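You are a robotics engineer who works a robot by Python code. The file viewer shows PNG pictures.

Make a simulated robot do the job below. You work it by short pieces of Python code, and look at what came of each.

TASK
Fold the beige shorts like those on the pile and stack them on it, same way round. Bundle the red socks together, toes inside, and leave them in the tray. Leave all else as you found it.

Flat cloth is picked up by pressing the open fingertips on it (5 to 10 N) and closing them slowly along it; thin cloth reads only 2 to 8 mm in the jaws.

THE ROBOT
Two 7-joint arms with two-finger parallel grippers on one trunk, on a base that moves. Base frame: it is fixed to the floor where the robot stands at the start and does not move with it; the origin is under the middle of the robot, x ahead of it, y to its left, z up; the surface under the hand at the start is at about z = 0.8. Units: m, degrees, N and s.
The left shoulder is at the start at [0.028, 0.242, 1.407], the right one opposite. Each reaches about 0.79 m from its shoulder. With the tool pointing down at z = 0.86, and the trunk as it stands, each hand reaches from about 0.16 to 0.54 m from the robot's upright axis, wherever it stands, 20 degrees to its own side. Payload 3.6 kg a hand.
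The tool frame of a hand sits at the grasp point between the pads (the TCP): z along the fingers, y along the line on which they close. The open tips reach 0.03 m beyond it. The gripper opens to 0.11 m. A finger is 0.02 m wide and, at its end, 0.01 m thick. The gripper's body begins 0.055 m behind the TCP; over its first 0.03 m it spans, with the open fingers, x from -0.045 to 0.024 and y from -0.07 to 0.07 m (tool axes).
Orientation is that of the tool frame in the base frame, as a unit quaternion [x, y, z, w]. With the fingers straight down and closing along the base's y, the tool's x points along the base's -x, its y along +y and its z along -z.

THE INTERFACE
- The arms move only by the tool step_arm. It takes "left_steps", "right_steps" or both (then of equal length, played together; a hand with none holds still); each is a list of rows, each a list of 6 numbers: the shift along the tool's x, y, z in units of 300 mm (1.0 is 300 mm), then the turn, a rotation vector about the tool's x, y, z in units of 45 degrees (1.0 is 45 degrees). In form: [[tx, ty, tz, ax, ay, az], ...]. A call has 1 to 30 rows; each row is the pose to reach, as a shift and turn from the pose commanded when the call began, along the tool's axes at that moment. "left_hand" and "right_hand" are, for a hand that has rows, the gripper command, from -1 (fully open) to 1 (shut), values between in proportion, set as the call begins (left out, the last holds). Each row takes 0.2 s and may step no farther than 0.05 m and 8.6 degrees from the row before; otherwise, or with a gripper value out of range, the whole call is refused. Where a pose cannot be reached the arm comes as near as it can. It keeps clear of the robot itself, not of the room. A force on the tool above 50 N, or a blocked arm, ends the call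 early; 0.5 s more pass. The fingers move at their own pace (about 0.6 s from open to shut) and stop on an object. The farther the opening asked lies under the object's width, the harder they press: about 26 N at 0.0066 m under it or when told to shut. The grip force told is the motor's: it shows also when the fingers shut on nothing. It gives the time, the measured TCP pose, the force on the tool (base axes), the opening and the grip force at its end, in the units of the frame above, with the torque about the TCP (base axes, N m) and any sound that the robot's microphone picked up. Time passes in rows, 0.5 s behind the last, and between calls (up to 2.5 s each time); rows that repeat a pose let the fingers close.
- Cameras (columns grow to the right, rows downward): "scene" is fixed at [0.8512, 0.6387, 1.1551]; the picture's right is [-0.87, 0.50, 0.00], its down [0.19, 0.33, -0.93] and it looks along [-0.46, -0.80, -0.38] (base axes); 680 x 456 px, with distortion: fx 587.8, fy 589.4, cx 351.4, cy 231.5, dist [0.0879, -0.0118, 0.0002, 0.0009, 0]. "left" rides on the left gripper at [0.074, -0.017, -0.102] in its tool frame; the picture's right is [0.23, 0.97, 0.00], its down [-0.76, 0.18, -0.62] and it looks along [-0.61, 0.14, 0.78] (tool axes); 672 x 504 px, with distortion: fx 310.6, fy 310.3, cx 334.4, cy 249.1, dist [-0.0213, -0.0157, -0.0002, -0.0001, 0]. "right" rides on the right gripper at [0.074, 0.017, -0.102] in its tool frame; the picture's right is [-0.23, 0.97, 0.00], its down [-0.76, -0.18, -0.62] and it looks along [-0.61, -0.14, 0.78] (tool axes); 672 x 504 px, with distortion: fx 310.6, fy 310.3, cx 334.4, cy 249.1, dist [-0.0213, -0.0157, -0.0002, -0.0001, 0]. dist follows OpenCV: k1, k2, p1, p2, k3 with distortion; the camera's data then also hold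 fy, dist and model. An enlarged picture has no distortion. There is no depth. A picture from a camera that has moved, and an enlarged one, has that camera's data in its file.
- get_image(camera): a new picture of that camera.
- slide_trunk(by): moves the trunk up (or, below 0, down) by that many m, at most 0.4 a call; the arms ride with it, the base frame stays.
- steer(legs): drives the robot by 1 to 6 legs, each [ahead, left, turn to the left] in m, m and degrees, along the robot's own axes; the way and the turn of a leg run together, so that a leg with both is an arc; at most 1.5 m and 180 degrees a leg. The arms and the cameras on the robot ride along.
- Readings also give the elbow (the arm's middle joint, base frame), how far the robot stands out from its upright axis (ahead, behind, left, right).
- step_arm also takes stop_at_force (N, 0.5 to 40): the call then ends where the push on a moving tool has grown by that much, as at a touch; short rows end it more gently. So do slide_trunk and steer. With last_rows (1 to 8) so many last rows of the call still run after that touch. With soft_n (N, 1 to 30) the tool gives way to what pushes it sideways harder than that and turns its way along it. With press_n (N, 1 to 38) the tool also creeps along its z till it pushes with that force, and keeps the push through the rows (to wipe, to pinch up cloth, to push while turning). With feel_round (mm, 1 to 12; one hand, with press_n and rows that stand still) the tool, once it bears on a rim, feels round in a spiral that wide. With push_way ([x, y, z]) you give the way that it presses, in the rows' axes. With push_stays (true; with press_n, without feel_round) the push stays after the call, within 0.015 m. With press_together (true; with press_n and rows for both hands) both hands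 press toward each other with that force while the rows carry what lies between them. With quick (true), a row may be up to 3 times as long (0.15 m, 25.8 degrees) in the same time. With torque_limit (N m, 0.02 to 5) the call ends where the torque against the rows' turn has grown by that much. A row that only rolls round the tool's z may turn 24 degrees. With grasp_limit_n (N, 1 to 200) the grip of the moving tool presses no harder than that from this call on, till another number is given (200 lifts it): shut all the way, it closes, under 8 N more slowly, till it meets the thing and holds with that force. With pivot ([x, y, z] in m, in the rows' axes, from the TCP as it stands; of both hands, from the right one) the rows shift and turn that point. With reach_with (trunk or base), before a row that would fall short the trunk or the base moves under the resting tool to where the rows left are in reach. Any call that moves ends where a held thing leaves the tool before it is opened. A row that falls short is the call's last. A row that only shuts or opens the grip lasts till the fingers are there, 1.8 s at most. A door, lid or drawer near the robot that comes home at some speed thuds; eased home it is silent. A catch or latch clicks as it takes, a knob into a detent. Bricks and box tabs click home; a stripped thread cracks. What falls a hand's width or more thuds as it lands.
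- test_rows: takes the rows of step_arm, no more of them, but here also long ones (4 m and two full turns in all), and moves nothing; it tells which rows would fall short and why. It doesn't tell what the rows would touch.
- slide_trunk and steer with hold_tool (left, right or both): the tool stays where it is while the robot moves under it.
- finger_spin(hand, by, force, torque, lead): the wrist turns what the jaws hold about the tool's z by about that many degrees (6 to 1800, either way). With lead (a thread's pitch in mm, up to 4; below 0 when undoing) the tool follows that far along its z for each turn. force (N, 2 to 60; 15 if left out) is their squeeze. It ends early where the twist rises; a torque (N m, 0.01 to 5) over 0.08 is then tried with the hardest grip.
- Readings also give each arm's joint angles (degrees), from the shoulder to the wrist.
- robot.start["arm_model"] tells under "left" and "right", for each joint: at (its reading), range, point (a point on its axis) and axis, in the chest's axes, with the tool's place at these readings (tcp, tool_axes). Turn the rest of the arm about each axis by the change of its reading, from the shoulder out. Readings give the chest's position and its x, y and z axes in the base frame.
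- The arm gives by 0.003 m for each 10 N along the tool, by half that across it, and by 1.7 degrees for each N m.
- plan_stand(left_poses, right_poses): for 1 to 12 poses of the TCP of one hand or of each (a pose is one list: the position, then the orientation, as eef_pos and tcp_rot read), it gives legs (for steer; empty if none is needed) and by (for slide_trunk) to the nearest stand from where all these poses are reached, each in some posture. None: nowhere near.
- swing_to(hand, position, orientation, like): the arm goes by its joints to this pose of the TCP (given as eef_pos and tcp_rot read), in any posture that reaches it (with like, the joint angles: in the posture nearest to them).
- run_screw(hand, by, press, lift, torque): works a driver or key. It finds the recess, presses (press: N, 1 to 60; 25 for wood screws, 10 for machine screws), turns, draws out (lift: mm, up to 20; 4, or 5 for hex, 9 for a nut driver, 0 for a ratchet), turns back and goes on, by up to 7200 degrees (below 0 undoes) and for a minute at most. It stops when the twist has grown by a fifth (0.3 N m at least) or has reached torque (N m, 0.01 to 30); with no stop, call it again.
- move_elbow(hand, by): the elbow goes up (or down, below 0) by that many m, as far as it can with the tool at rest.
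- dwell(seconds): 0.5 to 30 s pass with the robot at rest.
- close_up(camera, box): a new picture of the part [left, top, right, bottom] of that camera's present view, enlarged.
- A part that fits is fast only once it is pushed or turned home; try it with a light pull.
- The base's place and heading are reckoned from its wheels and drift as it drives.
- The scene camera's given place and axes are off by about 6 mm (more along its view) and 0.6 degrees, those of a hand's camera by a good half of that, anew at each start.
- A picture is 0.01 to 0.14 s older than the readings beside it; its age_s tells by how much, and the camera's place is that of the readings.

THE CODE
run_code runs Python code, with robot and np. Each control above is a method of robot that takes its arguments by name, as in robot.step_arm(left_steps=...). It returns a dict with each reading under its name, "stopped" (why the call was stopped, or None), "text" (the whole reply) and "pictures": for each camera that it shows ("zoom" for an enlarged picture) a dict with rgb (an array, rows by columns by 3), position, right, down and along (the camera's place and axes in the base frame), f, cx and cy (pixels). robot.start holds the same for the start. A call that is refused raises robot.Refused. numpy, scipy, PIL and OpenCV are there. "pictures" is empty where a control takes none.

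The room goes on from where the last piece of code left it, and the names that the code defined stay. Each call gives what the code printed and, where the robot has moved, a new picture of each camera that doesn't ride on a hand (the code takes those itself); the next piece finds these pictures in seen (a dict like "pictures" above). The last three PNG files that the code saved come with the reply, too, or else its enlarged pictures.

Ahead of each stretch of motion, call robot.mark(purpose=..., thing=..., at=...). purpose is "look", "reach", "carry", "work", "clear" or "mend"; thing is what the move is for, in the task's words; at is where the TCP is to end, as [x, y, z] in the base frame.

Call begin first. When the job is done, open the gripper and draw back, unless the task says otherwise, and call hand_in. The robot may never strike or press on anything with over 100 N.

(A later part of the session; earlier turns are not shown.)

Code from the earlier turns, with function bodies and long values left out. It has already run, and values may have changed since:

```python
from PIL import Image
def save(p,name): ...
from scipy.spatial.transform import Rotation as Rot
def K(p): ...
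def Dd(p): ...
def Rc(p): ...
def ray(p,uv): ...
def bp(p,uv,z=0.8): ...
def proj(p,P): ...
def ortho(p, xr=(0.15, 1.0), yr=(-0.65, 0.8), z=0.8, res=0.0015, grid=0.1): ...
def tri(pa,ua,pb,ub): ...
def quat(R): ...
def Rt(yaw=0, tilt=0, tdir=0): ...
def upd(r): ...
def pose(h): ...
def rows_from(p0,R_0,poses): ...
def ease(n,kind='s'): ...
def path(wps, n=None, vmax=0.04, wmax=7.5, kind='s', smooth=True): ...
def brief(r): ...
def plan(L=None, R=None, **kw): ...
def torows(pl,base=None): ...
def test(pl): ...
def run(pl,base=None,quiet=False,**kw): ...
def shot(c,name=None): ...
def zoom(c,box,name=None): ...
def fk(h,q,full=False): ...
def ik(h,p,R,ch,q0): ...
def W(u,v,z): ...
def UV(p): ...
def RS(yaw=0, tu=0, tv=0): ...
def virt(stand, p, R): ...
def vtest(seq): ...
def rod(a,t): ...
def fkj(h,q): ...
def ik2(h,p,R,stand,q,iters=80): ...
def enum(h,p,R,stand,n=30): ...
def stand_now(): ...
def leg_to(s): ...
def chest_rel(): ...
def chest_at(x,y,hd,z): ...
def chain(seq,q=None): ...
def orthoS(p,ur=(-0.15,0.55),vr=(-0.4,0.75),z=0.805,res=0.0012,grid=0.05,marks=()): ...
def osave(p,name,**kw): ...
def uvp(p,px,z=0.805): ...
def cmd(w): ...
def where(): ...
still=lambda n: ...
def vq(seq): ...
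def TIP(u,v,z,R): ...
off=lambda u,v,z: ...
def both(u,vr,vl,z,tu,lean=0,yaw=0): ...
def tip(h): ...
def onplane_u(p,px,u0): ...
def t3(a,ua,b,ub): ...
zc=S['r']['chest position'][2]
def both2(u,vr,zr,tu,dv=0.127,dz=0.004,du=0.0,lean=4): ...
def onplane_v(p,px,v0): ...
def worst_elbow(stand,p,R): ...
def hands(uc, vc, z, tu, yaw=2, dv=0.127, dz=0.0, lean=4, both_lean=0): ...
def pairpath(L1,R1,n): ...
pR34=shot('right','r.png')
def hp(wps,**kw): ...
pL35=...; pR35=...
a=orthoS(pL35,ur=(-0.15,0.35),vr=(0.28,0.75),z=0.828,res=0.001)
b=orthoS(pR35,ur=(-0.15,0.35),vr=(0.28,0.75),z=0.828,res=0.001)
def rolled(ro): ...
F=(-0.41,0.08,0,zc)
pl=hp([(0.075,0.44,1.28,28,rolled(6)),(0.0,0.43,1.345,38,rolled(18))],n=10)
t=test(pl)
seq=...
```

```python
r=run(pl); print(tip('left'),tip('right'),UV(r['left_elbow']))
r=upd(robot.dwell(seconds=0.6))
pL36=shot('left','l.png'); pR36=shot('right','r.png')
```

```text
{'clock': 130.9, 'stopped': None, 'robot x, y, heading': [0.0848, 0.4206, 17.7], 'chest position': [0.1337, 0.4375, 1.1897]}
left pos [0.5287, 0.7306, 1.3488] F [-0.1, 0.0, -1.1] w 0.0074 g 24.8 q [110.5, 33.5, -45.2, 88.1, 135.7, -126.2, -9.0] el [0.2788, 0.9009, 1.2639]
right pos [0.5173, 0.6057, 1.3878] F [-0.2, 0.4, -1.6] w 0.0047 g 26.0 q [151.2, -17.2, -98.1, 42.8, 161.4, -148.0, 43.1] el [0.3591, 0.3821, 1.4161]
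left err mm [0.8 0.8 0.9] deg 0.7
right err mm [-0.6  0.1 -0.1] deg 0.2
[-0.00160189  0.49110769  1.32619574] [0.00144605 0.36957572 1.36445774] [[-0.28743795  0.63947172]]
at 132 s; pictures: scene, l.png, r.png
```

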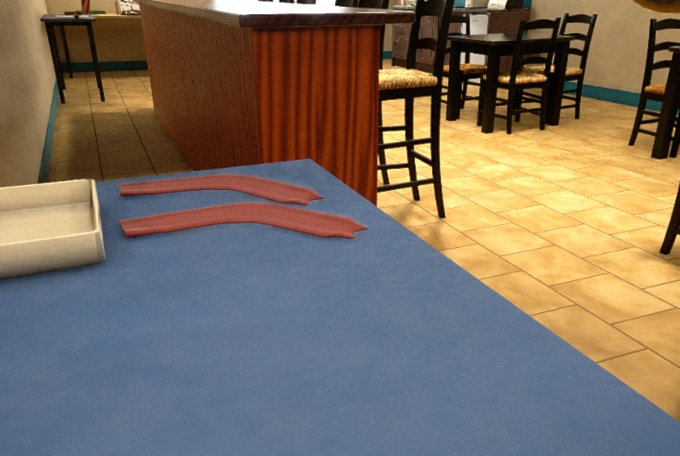

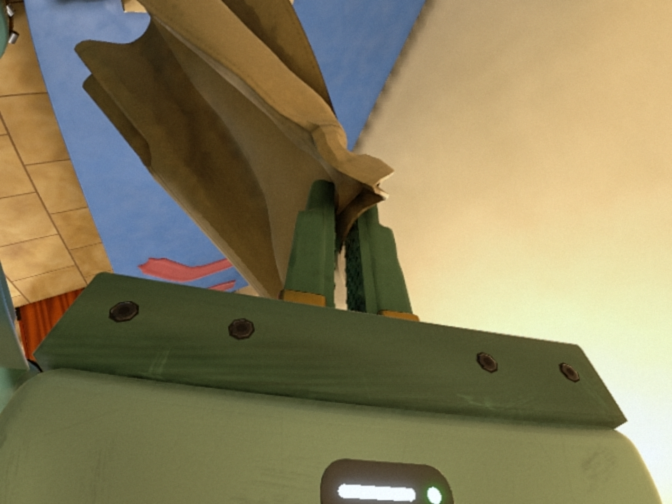

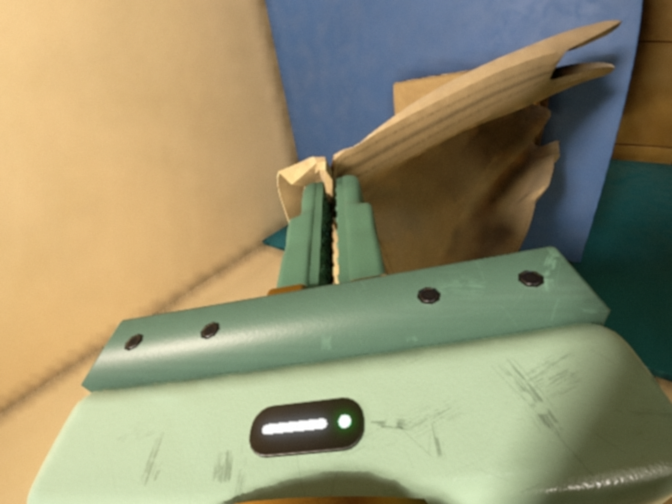

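```python
F=(-0.42,0.06,3,zc)
lg=leg_to(F); print(lg)
r=upd(robot.steer(legs=[lg])); brief(r); print(stand_now()); print(tip('left'),tip('right'))
for tu in [38,45,52]:
    L1,R1=hands(-0.03,0.17,1.315,tu,yaw=0,**rolled(14))
    pl=pairpath(L1,R1,10); print(tu,robot.test_rows(**torows(pl))['text'][:200])
pL37=shot('left','l.png'); pR37=shot('right','r.png')
```

```text
[-0.013300910273554458, -0.07986947922315041, -21.200000000000003]
{'clock': 136.3, 'stopped': None, 'robot x, y, heading': [0.0812, 0.3399, -3.3], 'chest position': [0.1337, 0.3362, 1.1897]}
left pos [0.609, 0.4647, 1.3485] F [-0.2, -0.5, -0.5] w 0.0074 g 25.0 q [110.3, 33.5, -45.1, 88.3, 135.4, -126.1, -9.1] el [0.4379, 0.715, 1.264]
right pos [0.5526, 0.3529, 1.3882] F [0.4, 0.5, -1.1] w 0.0047 g 26.0 q [151.2, -17.3, -98.0, 42.6, 161.3, -148.0, 42.9] el [0.3228, 0.2031, 1.415]
(np.float64(-0.42026074186373136), np.float64(0.059708951155971086), 3.2, 1.1897)
[0.10446112 0.22992438 1.32595384] [0.06254887 0.11588877 1.364859  ]
38 every row is in reach
45 every row is in reach
52 every row is in reach
at 137 s; pictures: scene, l.png, r.png
```

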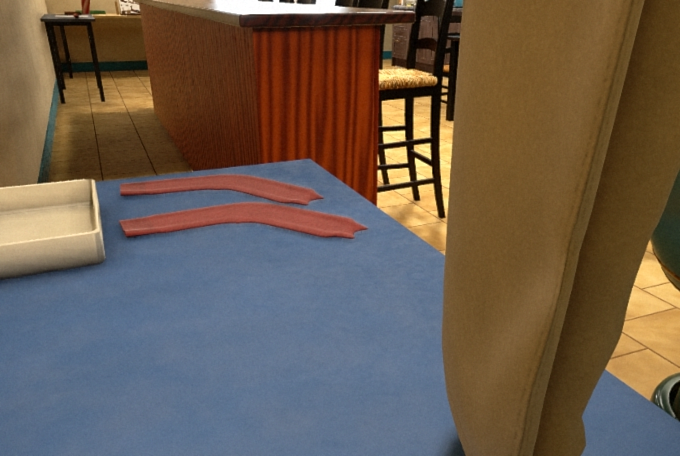

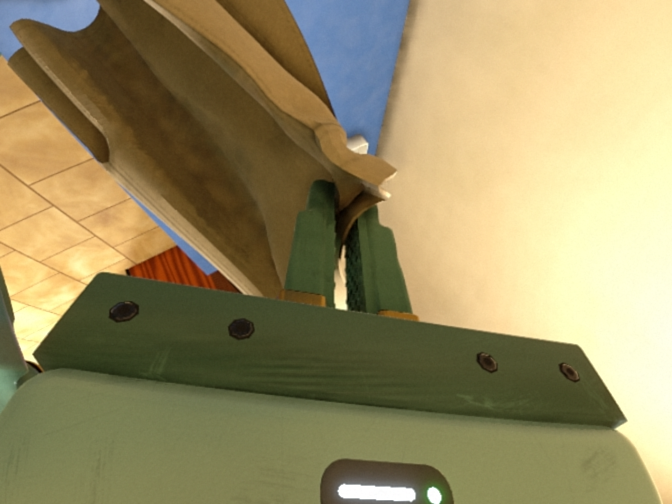

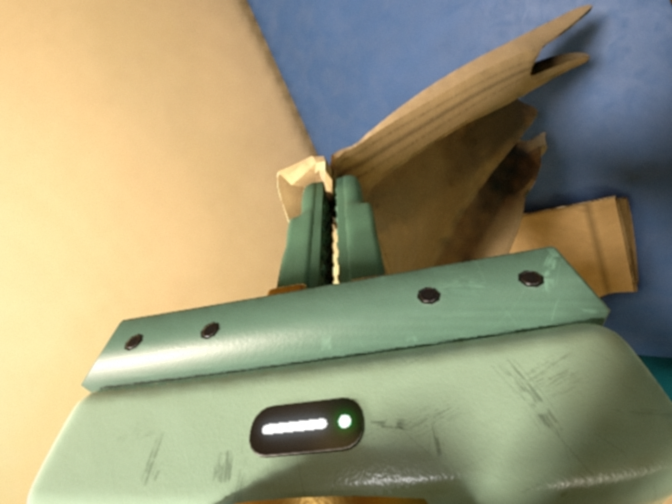

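```python
G=(-0.60,0.03,0,zc)
def H2(uc,vc,z,tu,ro=0,yl=0,yaw=0):
    L1,R1=hands(uc,vc,z,tu,yaw=yaw,**rolled(ro))
    t=L1[0]+0.03*L1[1][:,2]; Rn=Rot.from_euler('z',yl,degrees=True).as_matrix()@L1[1]
    return (t-0.03*Rn[:,2],Rn),R1
way=[H2(-0.185,0.06,1.31,40,10,-5),H2(-0.185,0.05,1.12,25,6,-12),H2(-0.18,0.04,0.89,10,3,-18),H2(-0.02,0.035,0.865,5,0,-10)]
print([l[:160] for l in vq([(G,)+w for w in way]).split('\n')])
lg=leg_to(G); print(lg)
r=upd(robot.steer(legs=[lg])); brief(r); print(stand_now()); print(tip('left'),tip('right'))
pl=pairpath(*way[0],8); t=test(pl)
if 'every row' in t['text']:
    r=run(pl); r=upd(robot.dwell(seconds=1.0)); print(tip('left'),tip('right'))
    pL38=shot('left','l.png'); pR38=shot('right','r.png')
```

```text
['every row is in reach']
[-0.18052216467272109, -0.024681961244496755, -3.2]
{'clock': 141.0, 'stopped': None, 'robot x, y, heading': [-0.1026, 0.3329, -6.7], 'chest position': [-0.0496, 0.3254, 1.1895]}
left pos [0.4329, 0.426, 1.3472] F [-0.1, -0.4, -1.3] w 0.0074 g 24.8 q [110.3, 33.5, -45.1, 88.3, 135.4, -126.1, -9.1] el [0.274, 0.6849, 1.2639]
right pos [0.3701, 0.3176, 1.3871] F [0.5, 0.7, -1.7] w 0.0047 g 26.0 q [151.2, -17.3, -98.1, 42.5, 161.4, -148.1, 42.9] el [0.1289, 0.1811, 1.4149]
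(np.float64(-0.6020868264407128), np.float64(0.0319471974756937), -0.20000000000000018, 1.1895)
[-0.06702733  0.17065367  1.32464256] [-0.11545323  0.05924954  1.36372096]
every row is in reach
{'clock': 143.9, 'stopped': None, 'robot x, y, heading': [-0.1023, 0.3329, -6.7], 'chest position': [-0.0514, 0.3248, 1.1902]}
left pos [0.3014, 0.3835, 1.3219] F [0.1, -0.1, -1.1] w 0.0074 g 24.8 q [128.7, 35.3, -62.8, 118.1, 138.9, -124.3, 35.3] el [0.24, 0.694, 1.3351]
right pos [0.2853, 0.2544, 1.3451] F [0.1, 0.3, -1.0] w 0.0047 g 26.2 q [146.0, 16.2, -79.9, 101.5, 146.3, -129.7, 42.4] el [0.1341, -0.0002, 1.418]
left err mm [-2.9 -1.2  0.5] deg 0.5
right err mm [-3.6 -0.6  1.1] deg 0.3
[-0.18743955  0.12134132  1.29928135] [-0.18808279 -0.00355465  1.32210668]
at 145 s; pictures: scene, l.png, r.png
```

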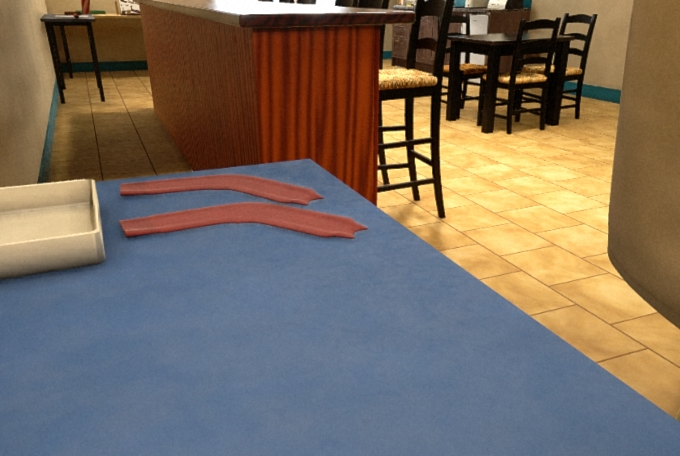

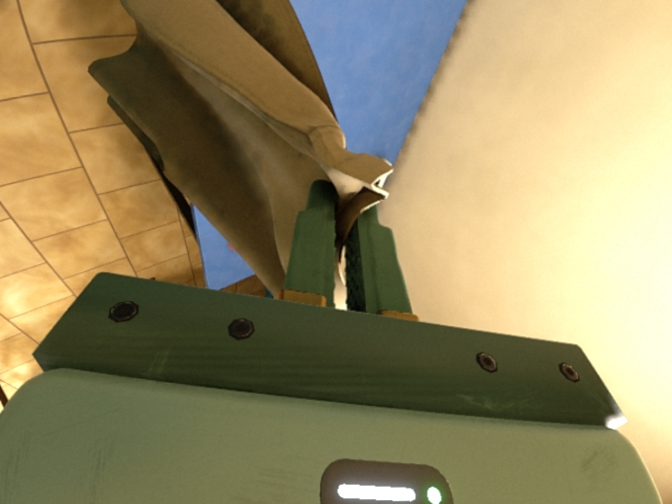

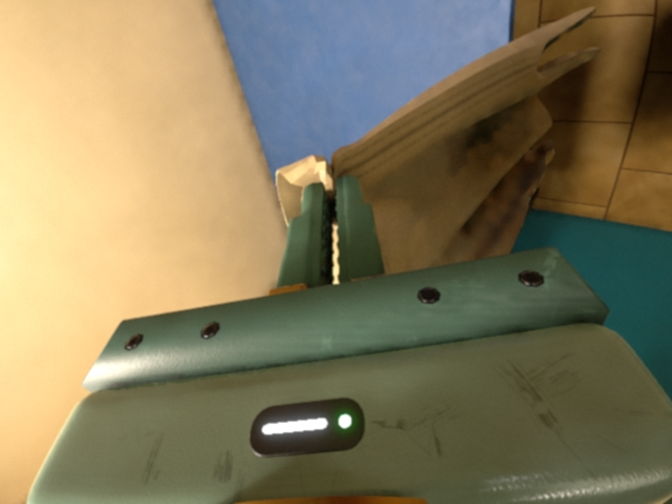

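```python
way=[H2(-0.205,0.055,1.26,35,8,-8),H2(-0.20,0.05,1.12,25,6,-12),H2(-0.175,0.04,0.885,10,3,-20)]
pl=plan(L=[w[0] for w in way],R=[w[1] for w in way],vmax=0.035); print(len(pl['left']))
t=test(pl)
if 'every row' in t['text']:
    r=run(pl); print(tip('left'),tip('right'))
    pL39=shot('left','l.png'); pR39=shot('right','r.png')
```

```text
17
every row is in reach
{'clock': 152.3, 'stopped': None, 'robot x, y, heading': [-0.1023, 0.3329, -6.7], 'chest position': [-0.0507, 0.3249, 1.1888]}
left pos [0.3284, 0.3592, 0.9113] F [0.4, -0.1, -1.6] w 0.0074 g 24.9 q [69.9, 32.6, -74.9, 117.1, 96.8, -108.2, 4.6] el [0.2611, 0.6759, 1.06]
right pos [0.3108, 0.2312, 0.9176] F [0.2, 0.2, -0.6] w 0.0047 g 26.2 q [84.6, 24.5, -90.7, 114.2, 99.1, -105.4, 32.8] el [0.212, -0.0539, 1.1159]
left err mm [ 1.8 -1.5  0.2] deg 0.7
right err mm [ 0.6  2.  -0.3] deg 0.4
[-0.17275593  0.10203074  0.88197495] [-0.1745247  -0.02118484  0.88809419]
at 153 s; pictures: scene, l.png, r.png
```

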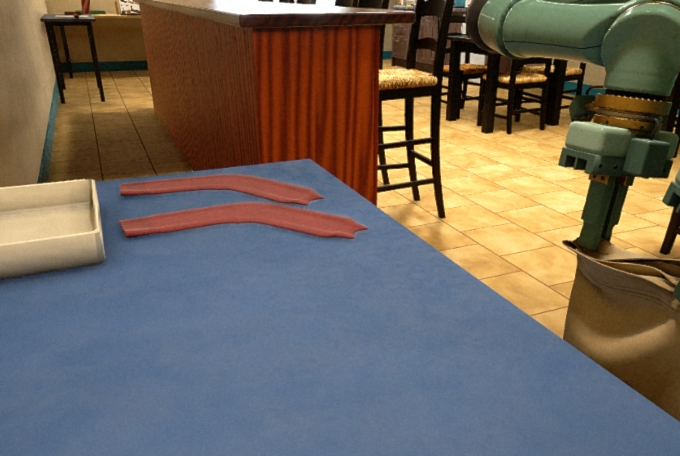

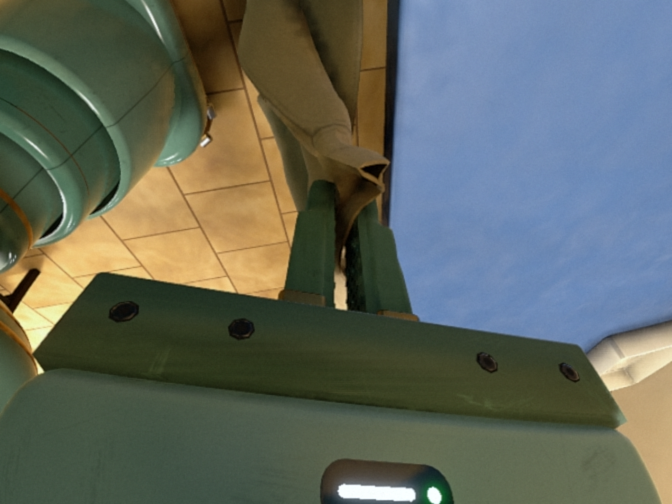

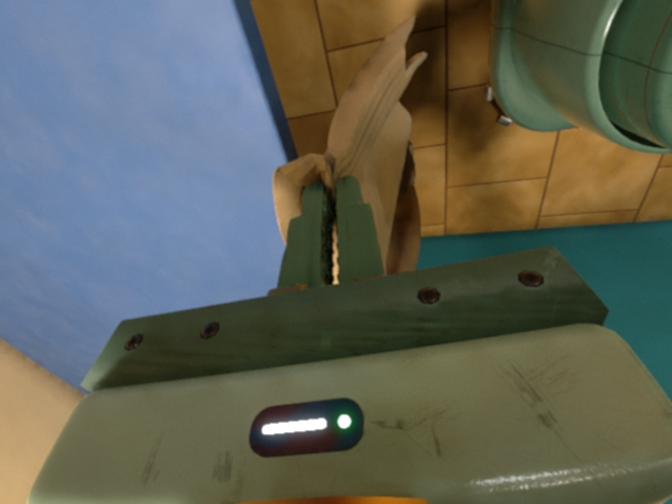

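```python
way=[H2(-0.13,0.04,0.85,6,0,-20),H2(-0.06,0.04,0.835,3,0,-15),H2(0.0,0.04,0.835,3,0,-10)]
pl=plan(L=[w[0] for w in way],R=[w[1] for w in way],vmax=0.022); print(len(pl['left']))
t=test(pl)
if 'every row' in t['text']:
    r=run(pl); print(tip('left'),tip('right'))
    pL40=shot('left','l.png'); pR40=shot('right','r.png')
```

```text
12
every row is in reach
{'clock': 156.9, 'stopped': None, 'robot x, y, heading': [-0.1023, 0.3329, -6.7], 'chest position': [-0.0509, 0.3248, 1.1888]}
left pos [0.5017, 0.3373, 0.8641] F [-2.0, -0.3, -0.9] w 0.0074 g 24.6 q [75.0, 9.6, -70.0, 55.7, 96.2, -102.5, -25.9] el [0.2879, 0.553, 1.0711]
right pos [0.4867, 0.2067, 0.8635] F [-0.4, 0.9, 0.1] w 0.0047 g 25.8 q [79.5, 6.7, -80.0, 52.6, 100.2, -95.7, -16.5] el [0.2342, 0.0391, 1.0899]
left err mm [-1.1 -1.  -0.8] deg 0.6
right err mm [-0.8 -1.1 -1.4] deg 0.2
[-0.00122504  0.10249109  0.83419839] [-0.0008377  -0.02465218  0.8336073 ]
at 157 s; pictures: scene, l.png, r.png
```

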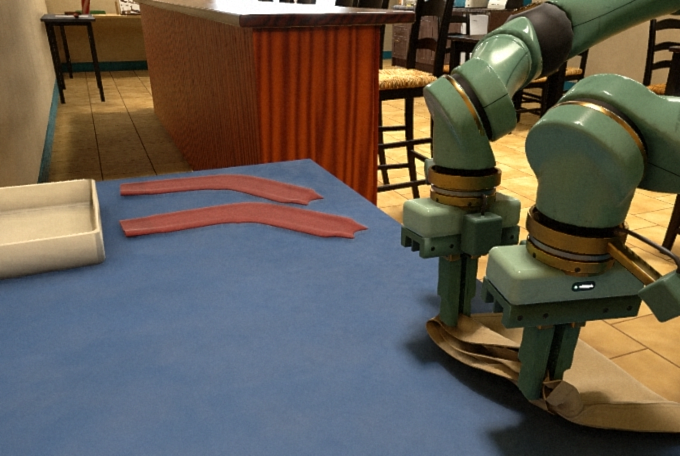

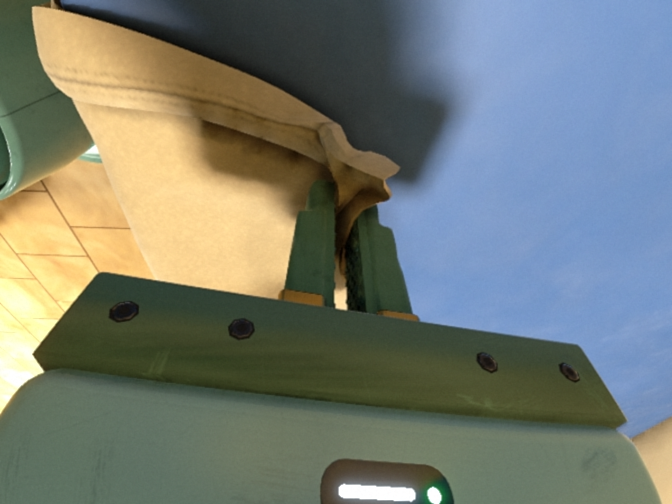

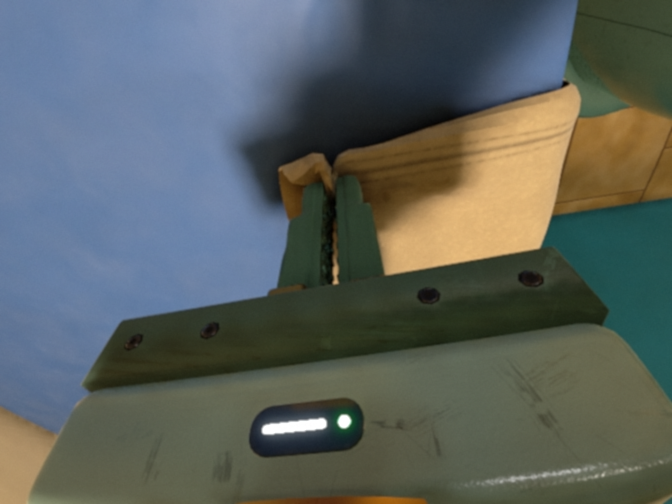

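```python
s0=stand_now(); G2=(s0[0]+0.215,s0[1],s0[2],zc); lg=leg_to(G2); print(lg)
r=upd(robot.steer(legs=[lg])); brief(r); print(stand_now()); print(tip('left'),tip('right'))
pL41=shot('left','l.png'); pR41=shot('right','r.png')
```

```text
[0.2149986901464249, 0.0007504900542731006, 0.0]
{'clock': 161.9, 'stopped': None, 'robot x, y, heading': [0.1156, 0.3086, -6.8], 'chest position': [0.168, 0.3001, 1.1891]}
left pos [0.7206, 0.3141, 0.8644] F [-1.6, -0.9, -0.6] w 0.0074 g 24.6 q [75.0, 9.7, -70.0, 55.7, 96.2, -102.5, -25.9] el [0.5069, 0.529, 1.072]
right pos [0.7065, 0.1837, 0.8642] F [-0.2, 0.5, 0.2] w 0.0047 g 25.8 q [79.6, 6.6, -80.0, 52.5, 100.2, -95.7, -16.5] el [0.454, 0.016, 1.09]
(np.float64(-0.38253860943752127), np.float64(0.0325043426269099), -0.2999999999999998, 1.1891)
[0.21889748 0.10422127 0.83449843] [ 0.22019506 -0.02265985  0.83430678]
at 162 s; pictures: scene, l.png, r.png
```

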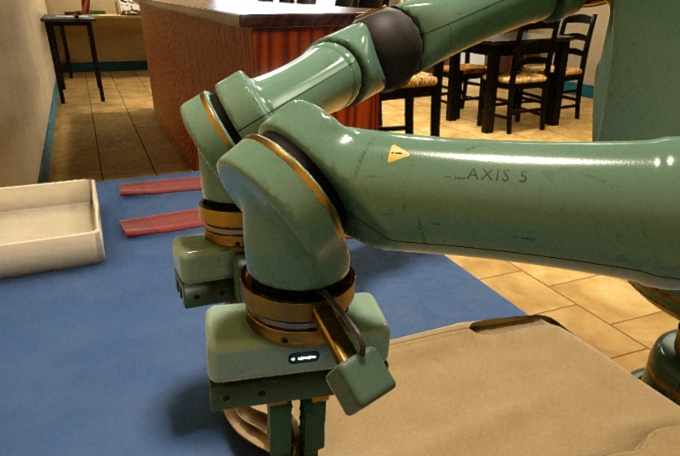

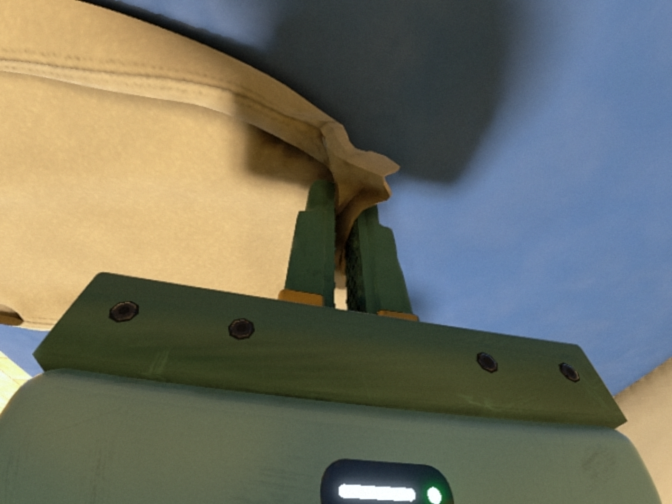

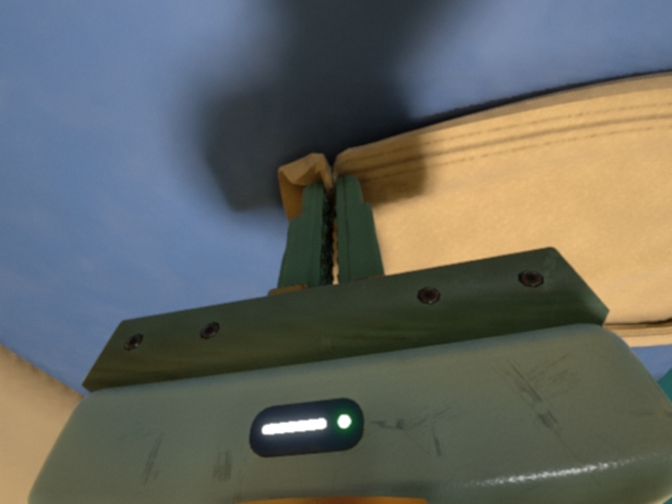

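```python
s0=stand_now(); lg=leg_to((s0[0]+0.04,s0[1],s0[2],zc))
r=upd(robot.steer(legs=[lg])); print(stand_now()); tl=tip('left'); tr=tip('right'); print(tl,tr)
pl=plan(L=[TIP(tl[0]+0.003,tl[1],0.814,RS(-92,0,-4))],R=[TIP(tr[0]+0.003,tr[1],0.812,RS(90,4,6))],n=4)
t=test(pl)
r=run(pl); print(tip('left'),tip('right'))
pL42=shot('left','l.png'); pR42=shot('right','r.png')
```

```text
(np.float64(-0.3443816162599764), np.float64(0.03151749327225088), -0.20000000000000018, 1.1886)
[0.26073069 0.10365328 0.83359843] [ 0.26191806 -0.02349745  0.83330732]
every row is in reach
{'clock': 165.9, 'stopped': None, 'robot x, y, heading': [0.1533, 0.3033, -6.7], 'chest position': [0.2083, 0.2953, 1.1889]}
left pos [0.7656, 0.3085, 0.8445] F [-0.9, -0.7, 0.9] w 0.0074 g 24.8 q [74.5, 6.3, -69.9, 47.5, 95.2, -100.4, -23.2] el [0.5449, 0.5061, 1.0692]
right pos [0.7489, 0.1772, 0.8445] F [0.4, -0.3, 4.9] w 0.0047 g 25.8 q [77.3, 7.1, -79.5, 51.9, 96.8, -90.6, -19.4] el [0.49, 0.0079, 1.0789]
left err mm [-0.4  0.3  0.6] deg 0.4
right err mm [-1.2  0.4  2.7] deg 0.3
[0.26337124 0.10386829 0.81457501] [ 0.26381152 -0.02330718  0.81474032]
at 166 s; pictures: scene, l.png, r.png
```

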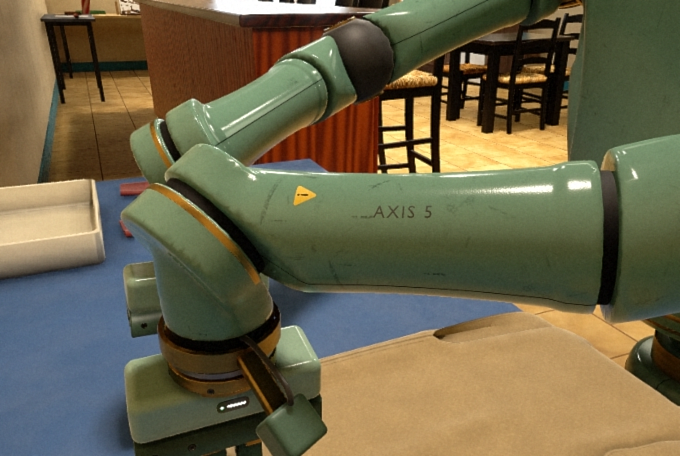

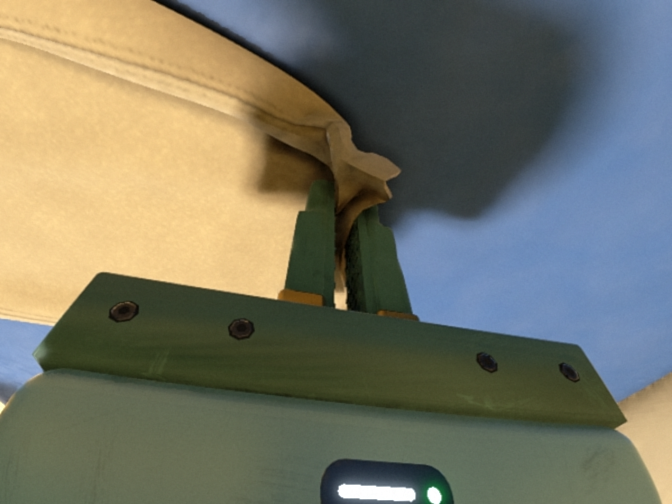

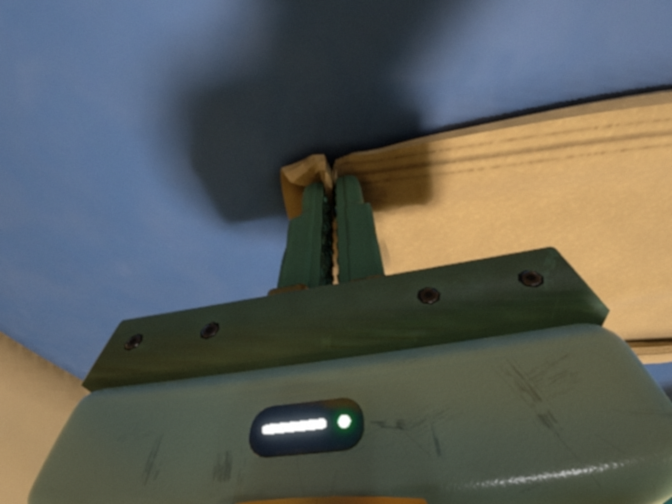

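```python
tl=tip('left'); tr=tip('right')
a=plan(L=[TIP(tl[0]+0.04,tl[1],0.817,RS(-92,6,-4))],R=[TIP(tr[0]+0.017,tr[1],0.814,RS(90,5,6))],n=4)
b={'left':path([a['left'][-1],TIP(0.29,0.115,0.87,RS(-92,8,-4)),TIP(0.20,0.17,0.99,RS(-92,0,-8))],n=9),
   'right':path([a['right'][-1],TIP(0.27,-0.025,0.87,RS(90,6,6)),TIP(0.06,-0.02,1.02,RS(90,0,5))],n=9)}
pl={h:a[h]+b[h] for h in a}
t=test(pl)
if 'every row' in t['text']:
    r=run(pl,left_hand=cmd(0.05),right_hand=cmd(0.05)); print(tip('left'),tip('right'))
    pL43=shot('left','l.png'); pR43=shot('right','r.png')
    a=orthoS(pL43,ur=(-0.22,0.38),vr=(-0.1,0.35),z=0.812,res=0.001); b=orthoS(pR43,ur=(-0.22,0.38),vr=(-0.1,0.35),z=0.812,res=0.001)
    Image.fromarray(np.hstack([a,b])).save('o1.png')
```

```text
every row is in reach
{'clock': 169.2, 'stopped': None, 'robot x, y, heading': [0.1533, 0.3033, -6.7], 'chest position': [0.2086, 0.2954, 1.1892]}
left pos [0.7104, 0.3837, 1.0192] F [-0.1, -0.3, 0.4] w 0.0499 g 0.1 q [87.5, 31.5, -69.8, 87.6, 125.9, -120.3, 4.0] el [0.5482, 0.6389, 1.1438]
right pos [0.5501, 0.2031, 1.0483] F [0.0, -0.1, 0.5] w 0.0499 g 0.0 q [102.4, 26.3, -84.8, 113.9, 131.5, -109.2, 33.1] el [0.476, -0.0931, 1.21]
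left err mm [-0.   0.3 -0.5] deg 0.6
right err mm [ 1.  -0.6 -1.6] deg 0.1
[0.19986869 0.17021802 0.98950076] [ 0.06108853 -0.02045853  1.01841925]
at 169 s; pictures: scene, l.png, r.png, o1.png
```

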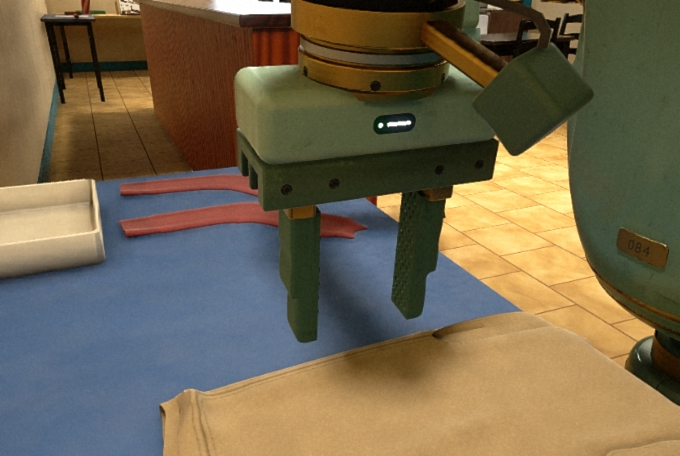

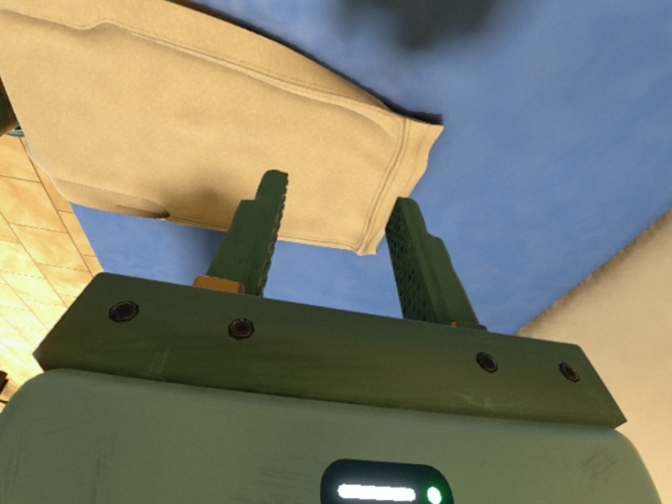

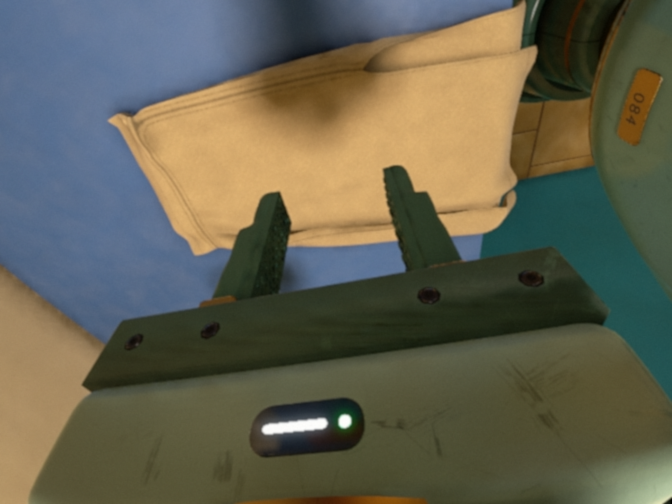

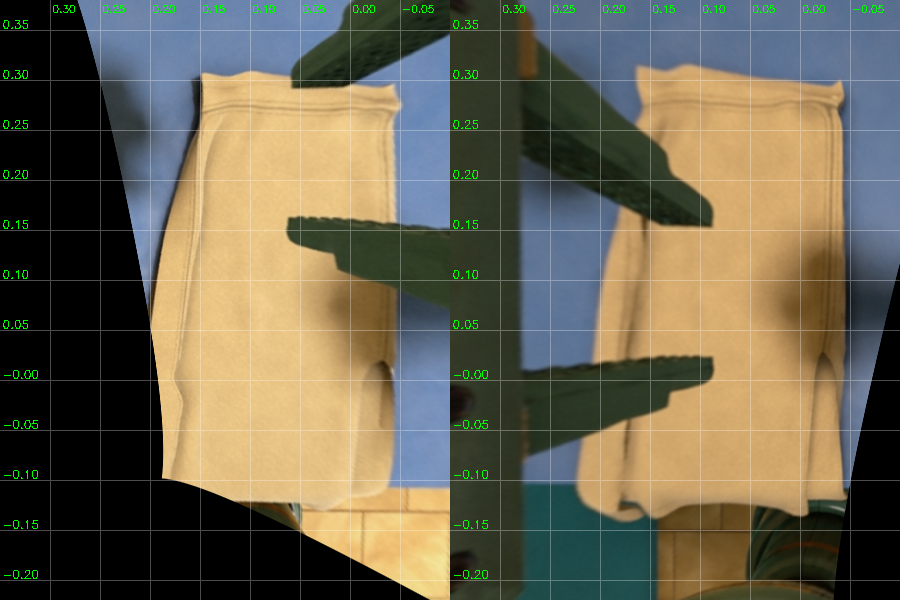

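```python
robot.mark(purpose='mend',thing='brush out the turned-in side of the beige shorts',at=W(0.0,0.29,0.85).tolist())
Rb=RS(-93,0,-8)
pl=plan(L=[TIP(0.04,0.14,0.88,Rb),TIP(-0.005,0.14,0.814,Rb)],R=[TIP(0.10,-0.10,1.0,RS(90,0,5))],n=10)
full={'left':pl['left']+path([pl['left'][-1],TIP(0.0,0.30,0.825,Rb)],n=6),'right':pl['right']+[pl['right'][-1]]*6}
t=test(full)
if 'every row' in t['text']:
    r=run(pl,left_hand=-1); print(tip('left'),tip('right'))
    pL44=shot('left','l.png')
```

```text
every row is in reach
{'clock': 171.9, 'stopped': None, 'robot x, y, heading': [0.1533, 0.3033, -6.7], 'chest position': [0.2088, 0.2951, 1.1883]}
left pos [0.5032, 0.3778, 0.8432] F [0.0, -0.1, 0.2] w 0.1096 g 0.0 q [59.2, 41.3, -80.3, 127.2, 89.9, -103.3, 21.4] el [0.4762, 0.6929, 1.0289]
right pos [0.5799, 0.1191, 1.0301] F [-0.1, 0.2, 0.5] w 0.0499 g 0.1 q [98.1, 38.8, -83.2, 112.4, 129.9, -111.3, 19.9] el [0.439, -0.15, 1.1877]
left err mm [-0.2  1.  -0.5] deg 0.4
right err mm [ 0.2 -0.6  0.2] deg 0.1
[-0.00518842  0.14086221  0.81350623] [ 0.10020604 -0.10054511  1.00021925]
at 172 s; pictures: scene, l.png
```

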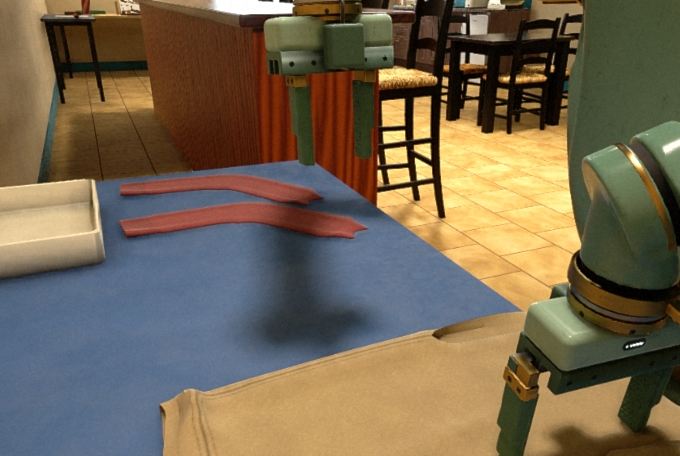

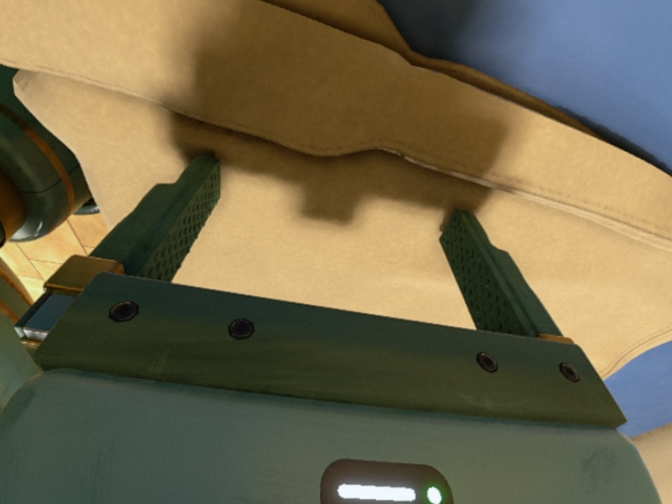

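```python
pl=plan(L=[TIP(-0.003,0.20,0.8128,Rb),TIP(0.0,0.255,0.815,Rb),TIP(0.003,0.30,0.822,Rb),TIP(0.01,0.315,0.87,Rb),TIP(0.05,0.24,1.0,RS(-90,0,-3))],n=22,kind='lin')
t=test(pl)
if 'every row' in t['text']:
    r=run(pl); print(tip('left'),tip('right'))
    pL45=shot('left','l.png'); pR45=shot('right','r.png')
    a=orthoS(pL45,ur=(-0.22,0.38),vr=(-0.1,0.35),z=0.812,res=0.001); b=orthoS(pR45,ur=(-0.22,0.38),vr=(-0.1,0.35),z=0.812,res=0.001)
    Image.fromarray(np.hstack([a,b])).save('o1.png')
```

```text
every row is in reach
{'clock': 176.7, 'stopped': None, 'robot x, y, heading': [0.1533, 0.3033, -6.6], 'chest position': [0.2088, 0.295, 1.1883]}
left pos [0.5698, 0.4662, 1.0308] F [0.2, 0.5, 0.1] w 0.1096 g 0.1 q [90.1, 54.5, -73.1, 126.9, 135.3, -122.4, 24.8] el [0.4861, 0.745, 1.165]
right pos [0.5798, 0.1192, 1.0301] F [-0.2, -0.2, 0.4] w 0.0499 g 0.1 q [98.1, 38.8, -83.2, 112.4, 129.9, -111.4, 19.9] el [0.4391, -0.1489, 1.1879]
left err mm [ 0.8 -1.2  0.8] deg 0.7
[0.05089211 0.239233   1.00082711] [ 0.10009537 -0.10045708  1.00021925]
at 177 s; pictures: scene, l.png, r.png, o1.png
```

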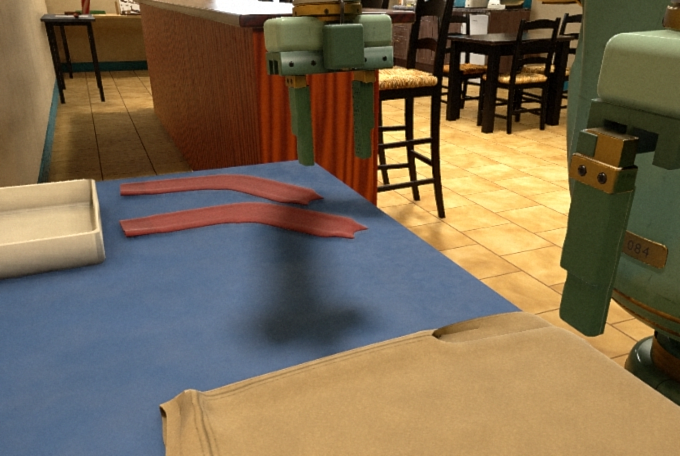

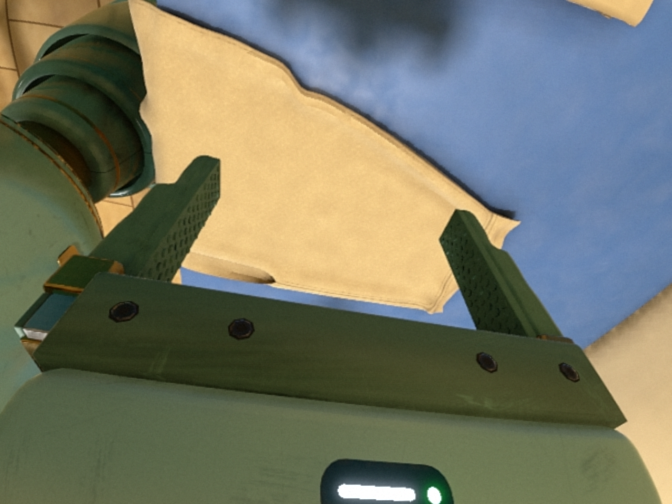

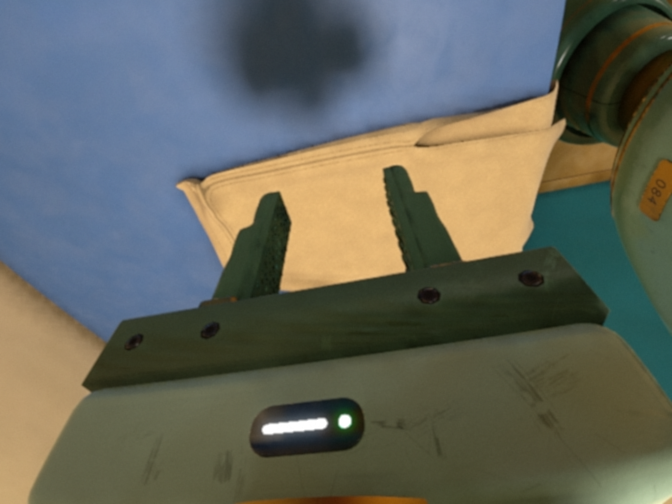

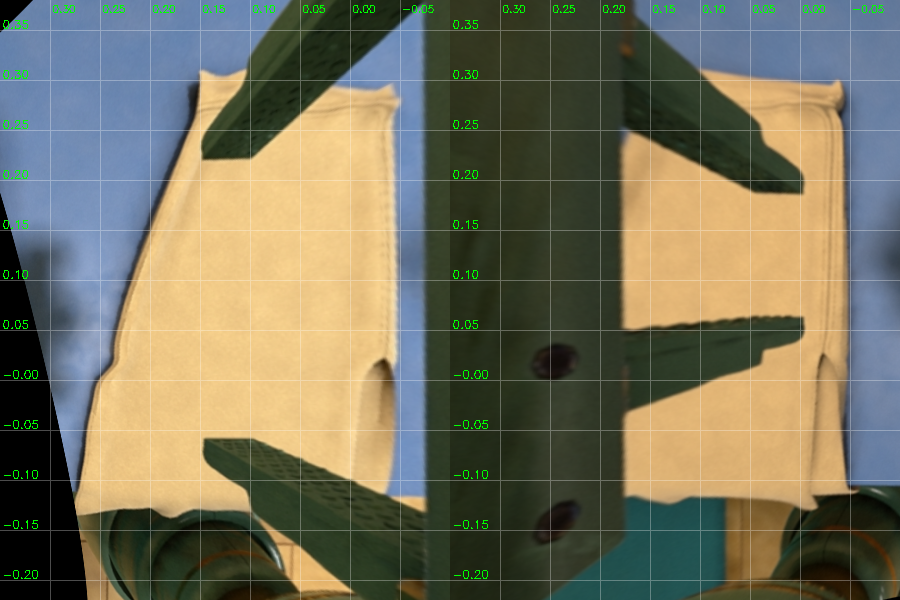

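```python
zoom('right',[370,70,590,230],'z1.png'); zoom('scene',[400,290,620,400],'z2.png'); zoom('scene',[130,360,300,456],'z3.png')
print(uvp(pL44,[(412,52),(385,10),(480,72),(590,135)],0.804).tolist())
```

```text
[[0.0116, 0.2063], [-0.0015, 0.2168], [0.0392, 0.2047], [0.0992, 0.1909]]
at 177 s; pictures: z1.png, z2.png, z3.png
```

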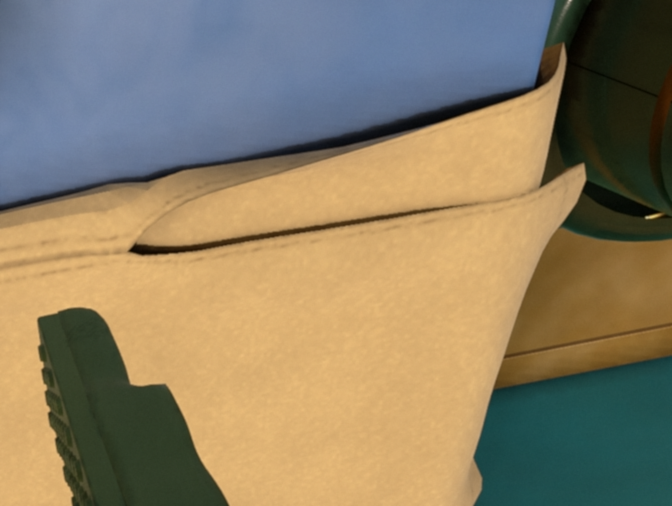

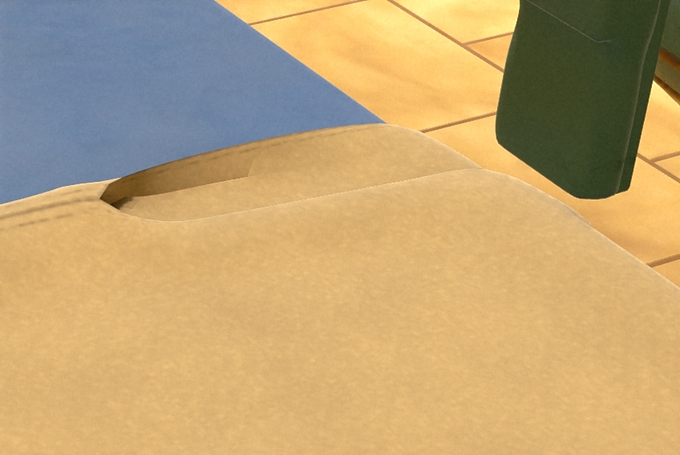

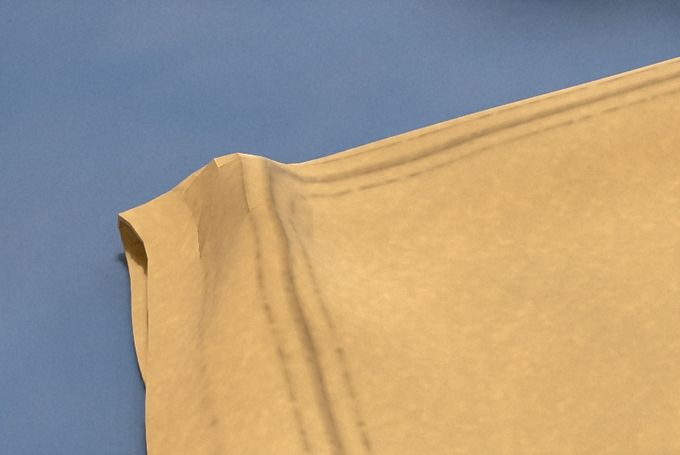

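```python
robot.mark(purpose='mend',thing='square the top half of the beige shorts on the lower',at=W(0.10,-0.005,0.84).tolist())
Rq=RS(90,0,0)
pl=plan(R=[TIP(0.10,0.01,0.88,Rq),TIP(0.10,0.028,0.814,Rq)],n=8)
t=test(pl)
if 'every row' in t['text']:
    r=run(pl,right_hand=-1,quiet=True)
    r=upd(robot.step_arm(right_steps=still(7),press_n=4)); print(r['right_contact_force'],r['right_wrist_torque'],tip('right'))
    p,R=pose('right'); d=off(0,-0.031,0)
    r=run({'right':[(p+d*s,R) for s in ease(8)]+[(p+d,R)]},press_n=3)
    pL46=shot('left','l.png'); pR46=shot('right','r.png'); zoom('scene',[130,280,620,456],'z1.png')
```

```text
every row is in reach
[0.6, 0.6, 3.7] [0.01, -0.1, 0.01] [0.0990283  0.02759213 0.80830012]
{'clock': 182.6, 'stopped': None, 'robot x, y, heading': [0.1533, 0.3033, -6.7], 'chest position': [0.2082, 0.2957, 1.19]}
left pos [0.5696, 0.4667, 1.0305] F [-0.2, 0.1, -0.1] w 0.1096 g 0.1 q [89.6, 54.6, -72.9, 126.8, 134.8, -122.1, 24.4] el [0.4851, 0.7461, 1.165]
right pos [0.5894, 0.2193, 0.8386] F [0.0, 1.9, 2.4] w 0.11 g 0.1 q [76.6, 17.0, -92.0, 93.8, 99.6, -100.1, 18.6] el [0.4739, -0.0429, 1.0731]
right err mm [-0.7  0.9  0.3] deg 0.1
at 183 s; pictures: scene, l.png, r.png, z1.png
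```

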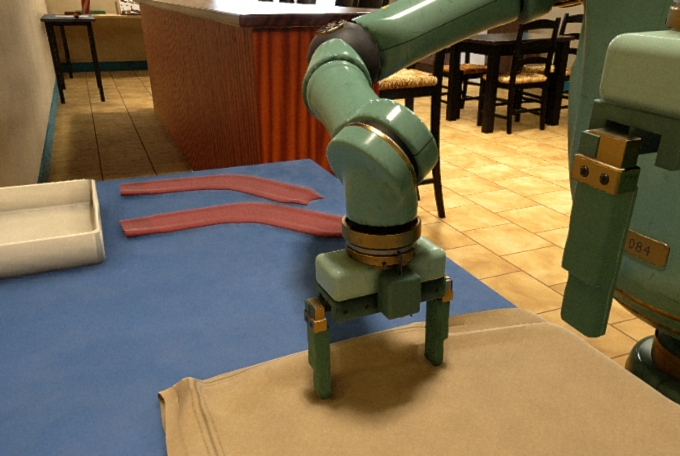

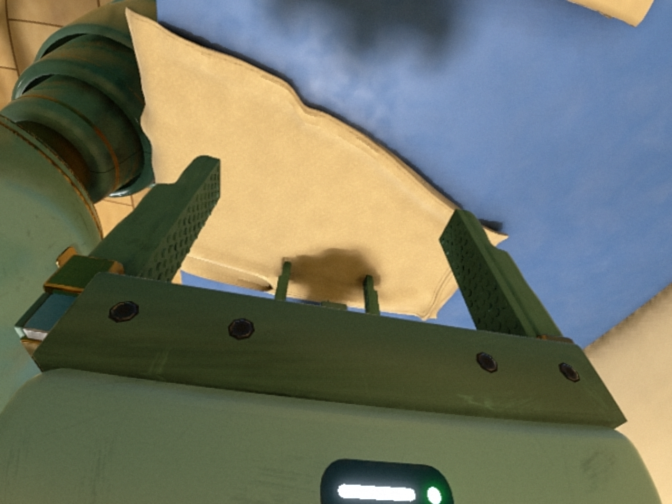

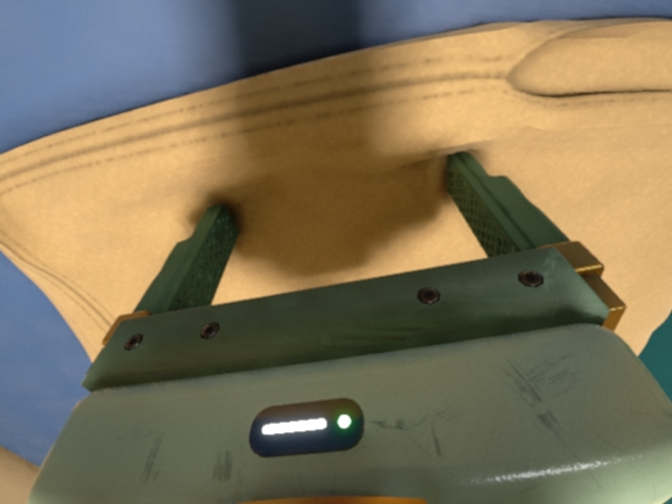

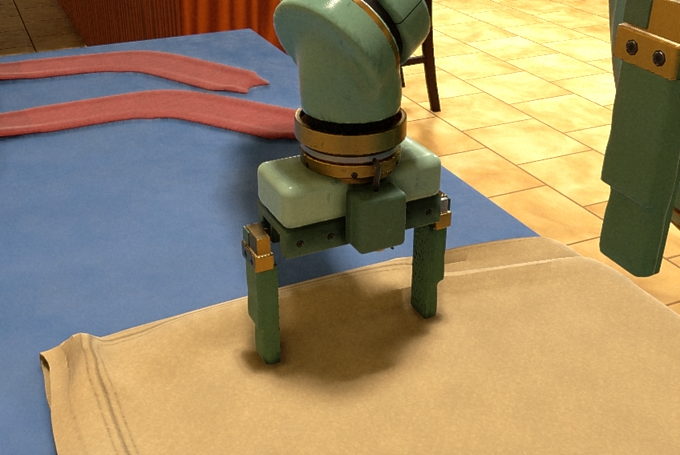

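```python
a=orthoS(pL46,ur=(-0.22,0.38),vr=(-0.1,0.35),z=0.812,res=0.001); b=orthoS(pR46,ur=(-0.22,0.38),vr=(-0.1,0.35),z=0.812,res=0.001); c=orthoS(shot('scene'),ur=(-0.22,0.38),vr=(-0.1,0.15),z=0.812,res=0.001)
Image.fromarray(np.hstack([a,b,c])).save('o1.png')
zoom('left',[110,0,400,200],'z1.png')
```

```text
at 183 s; pictures: o1.png, z1.png
```

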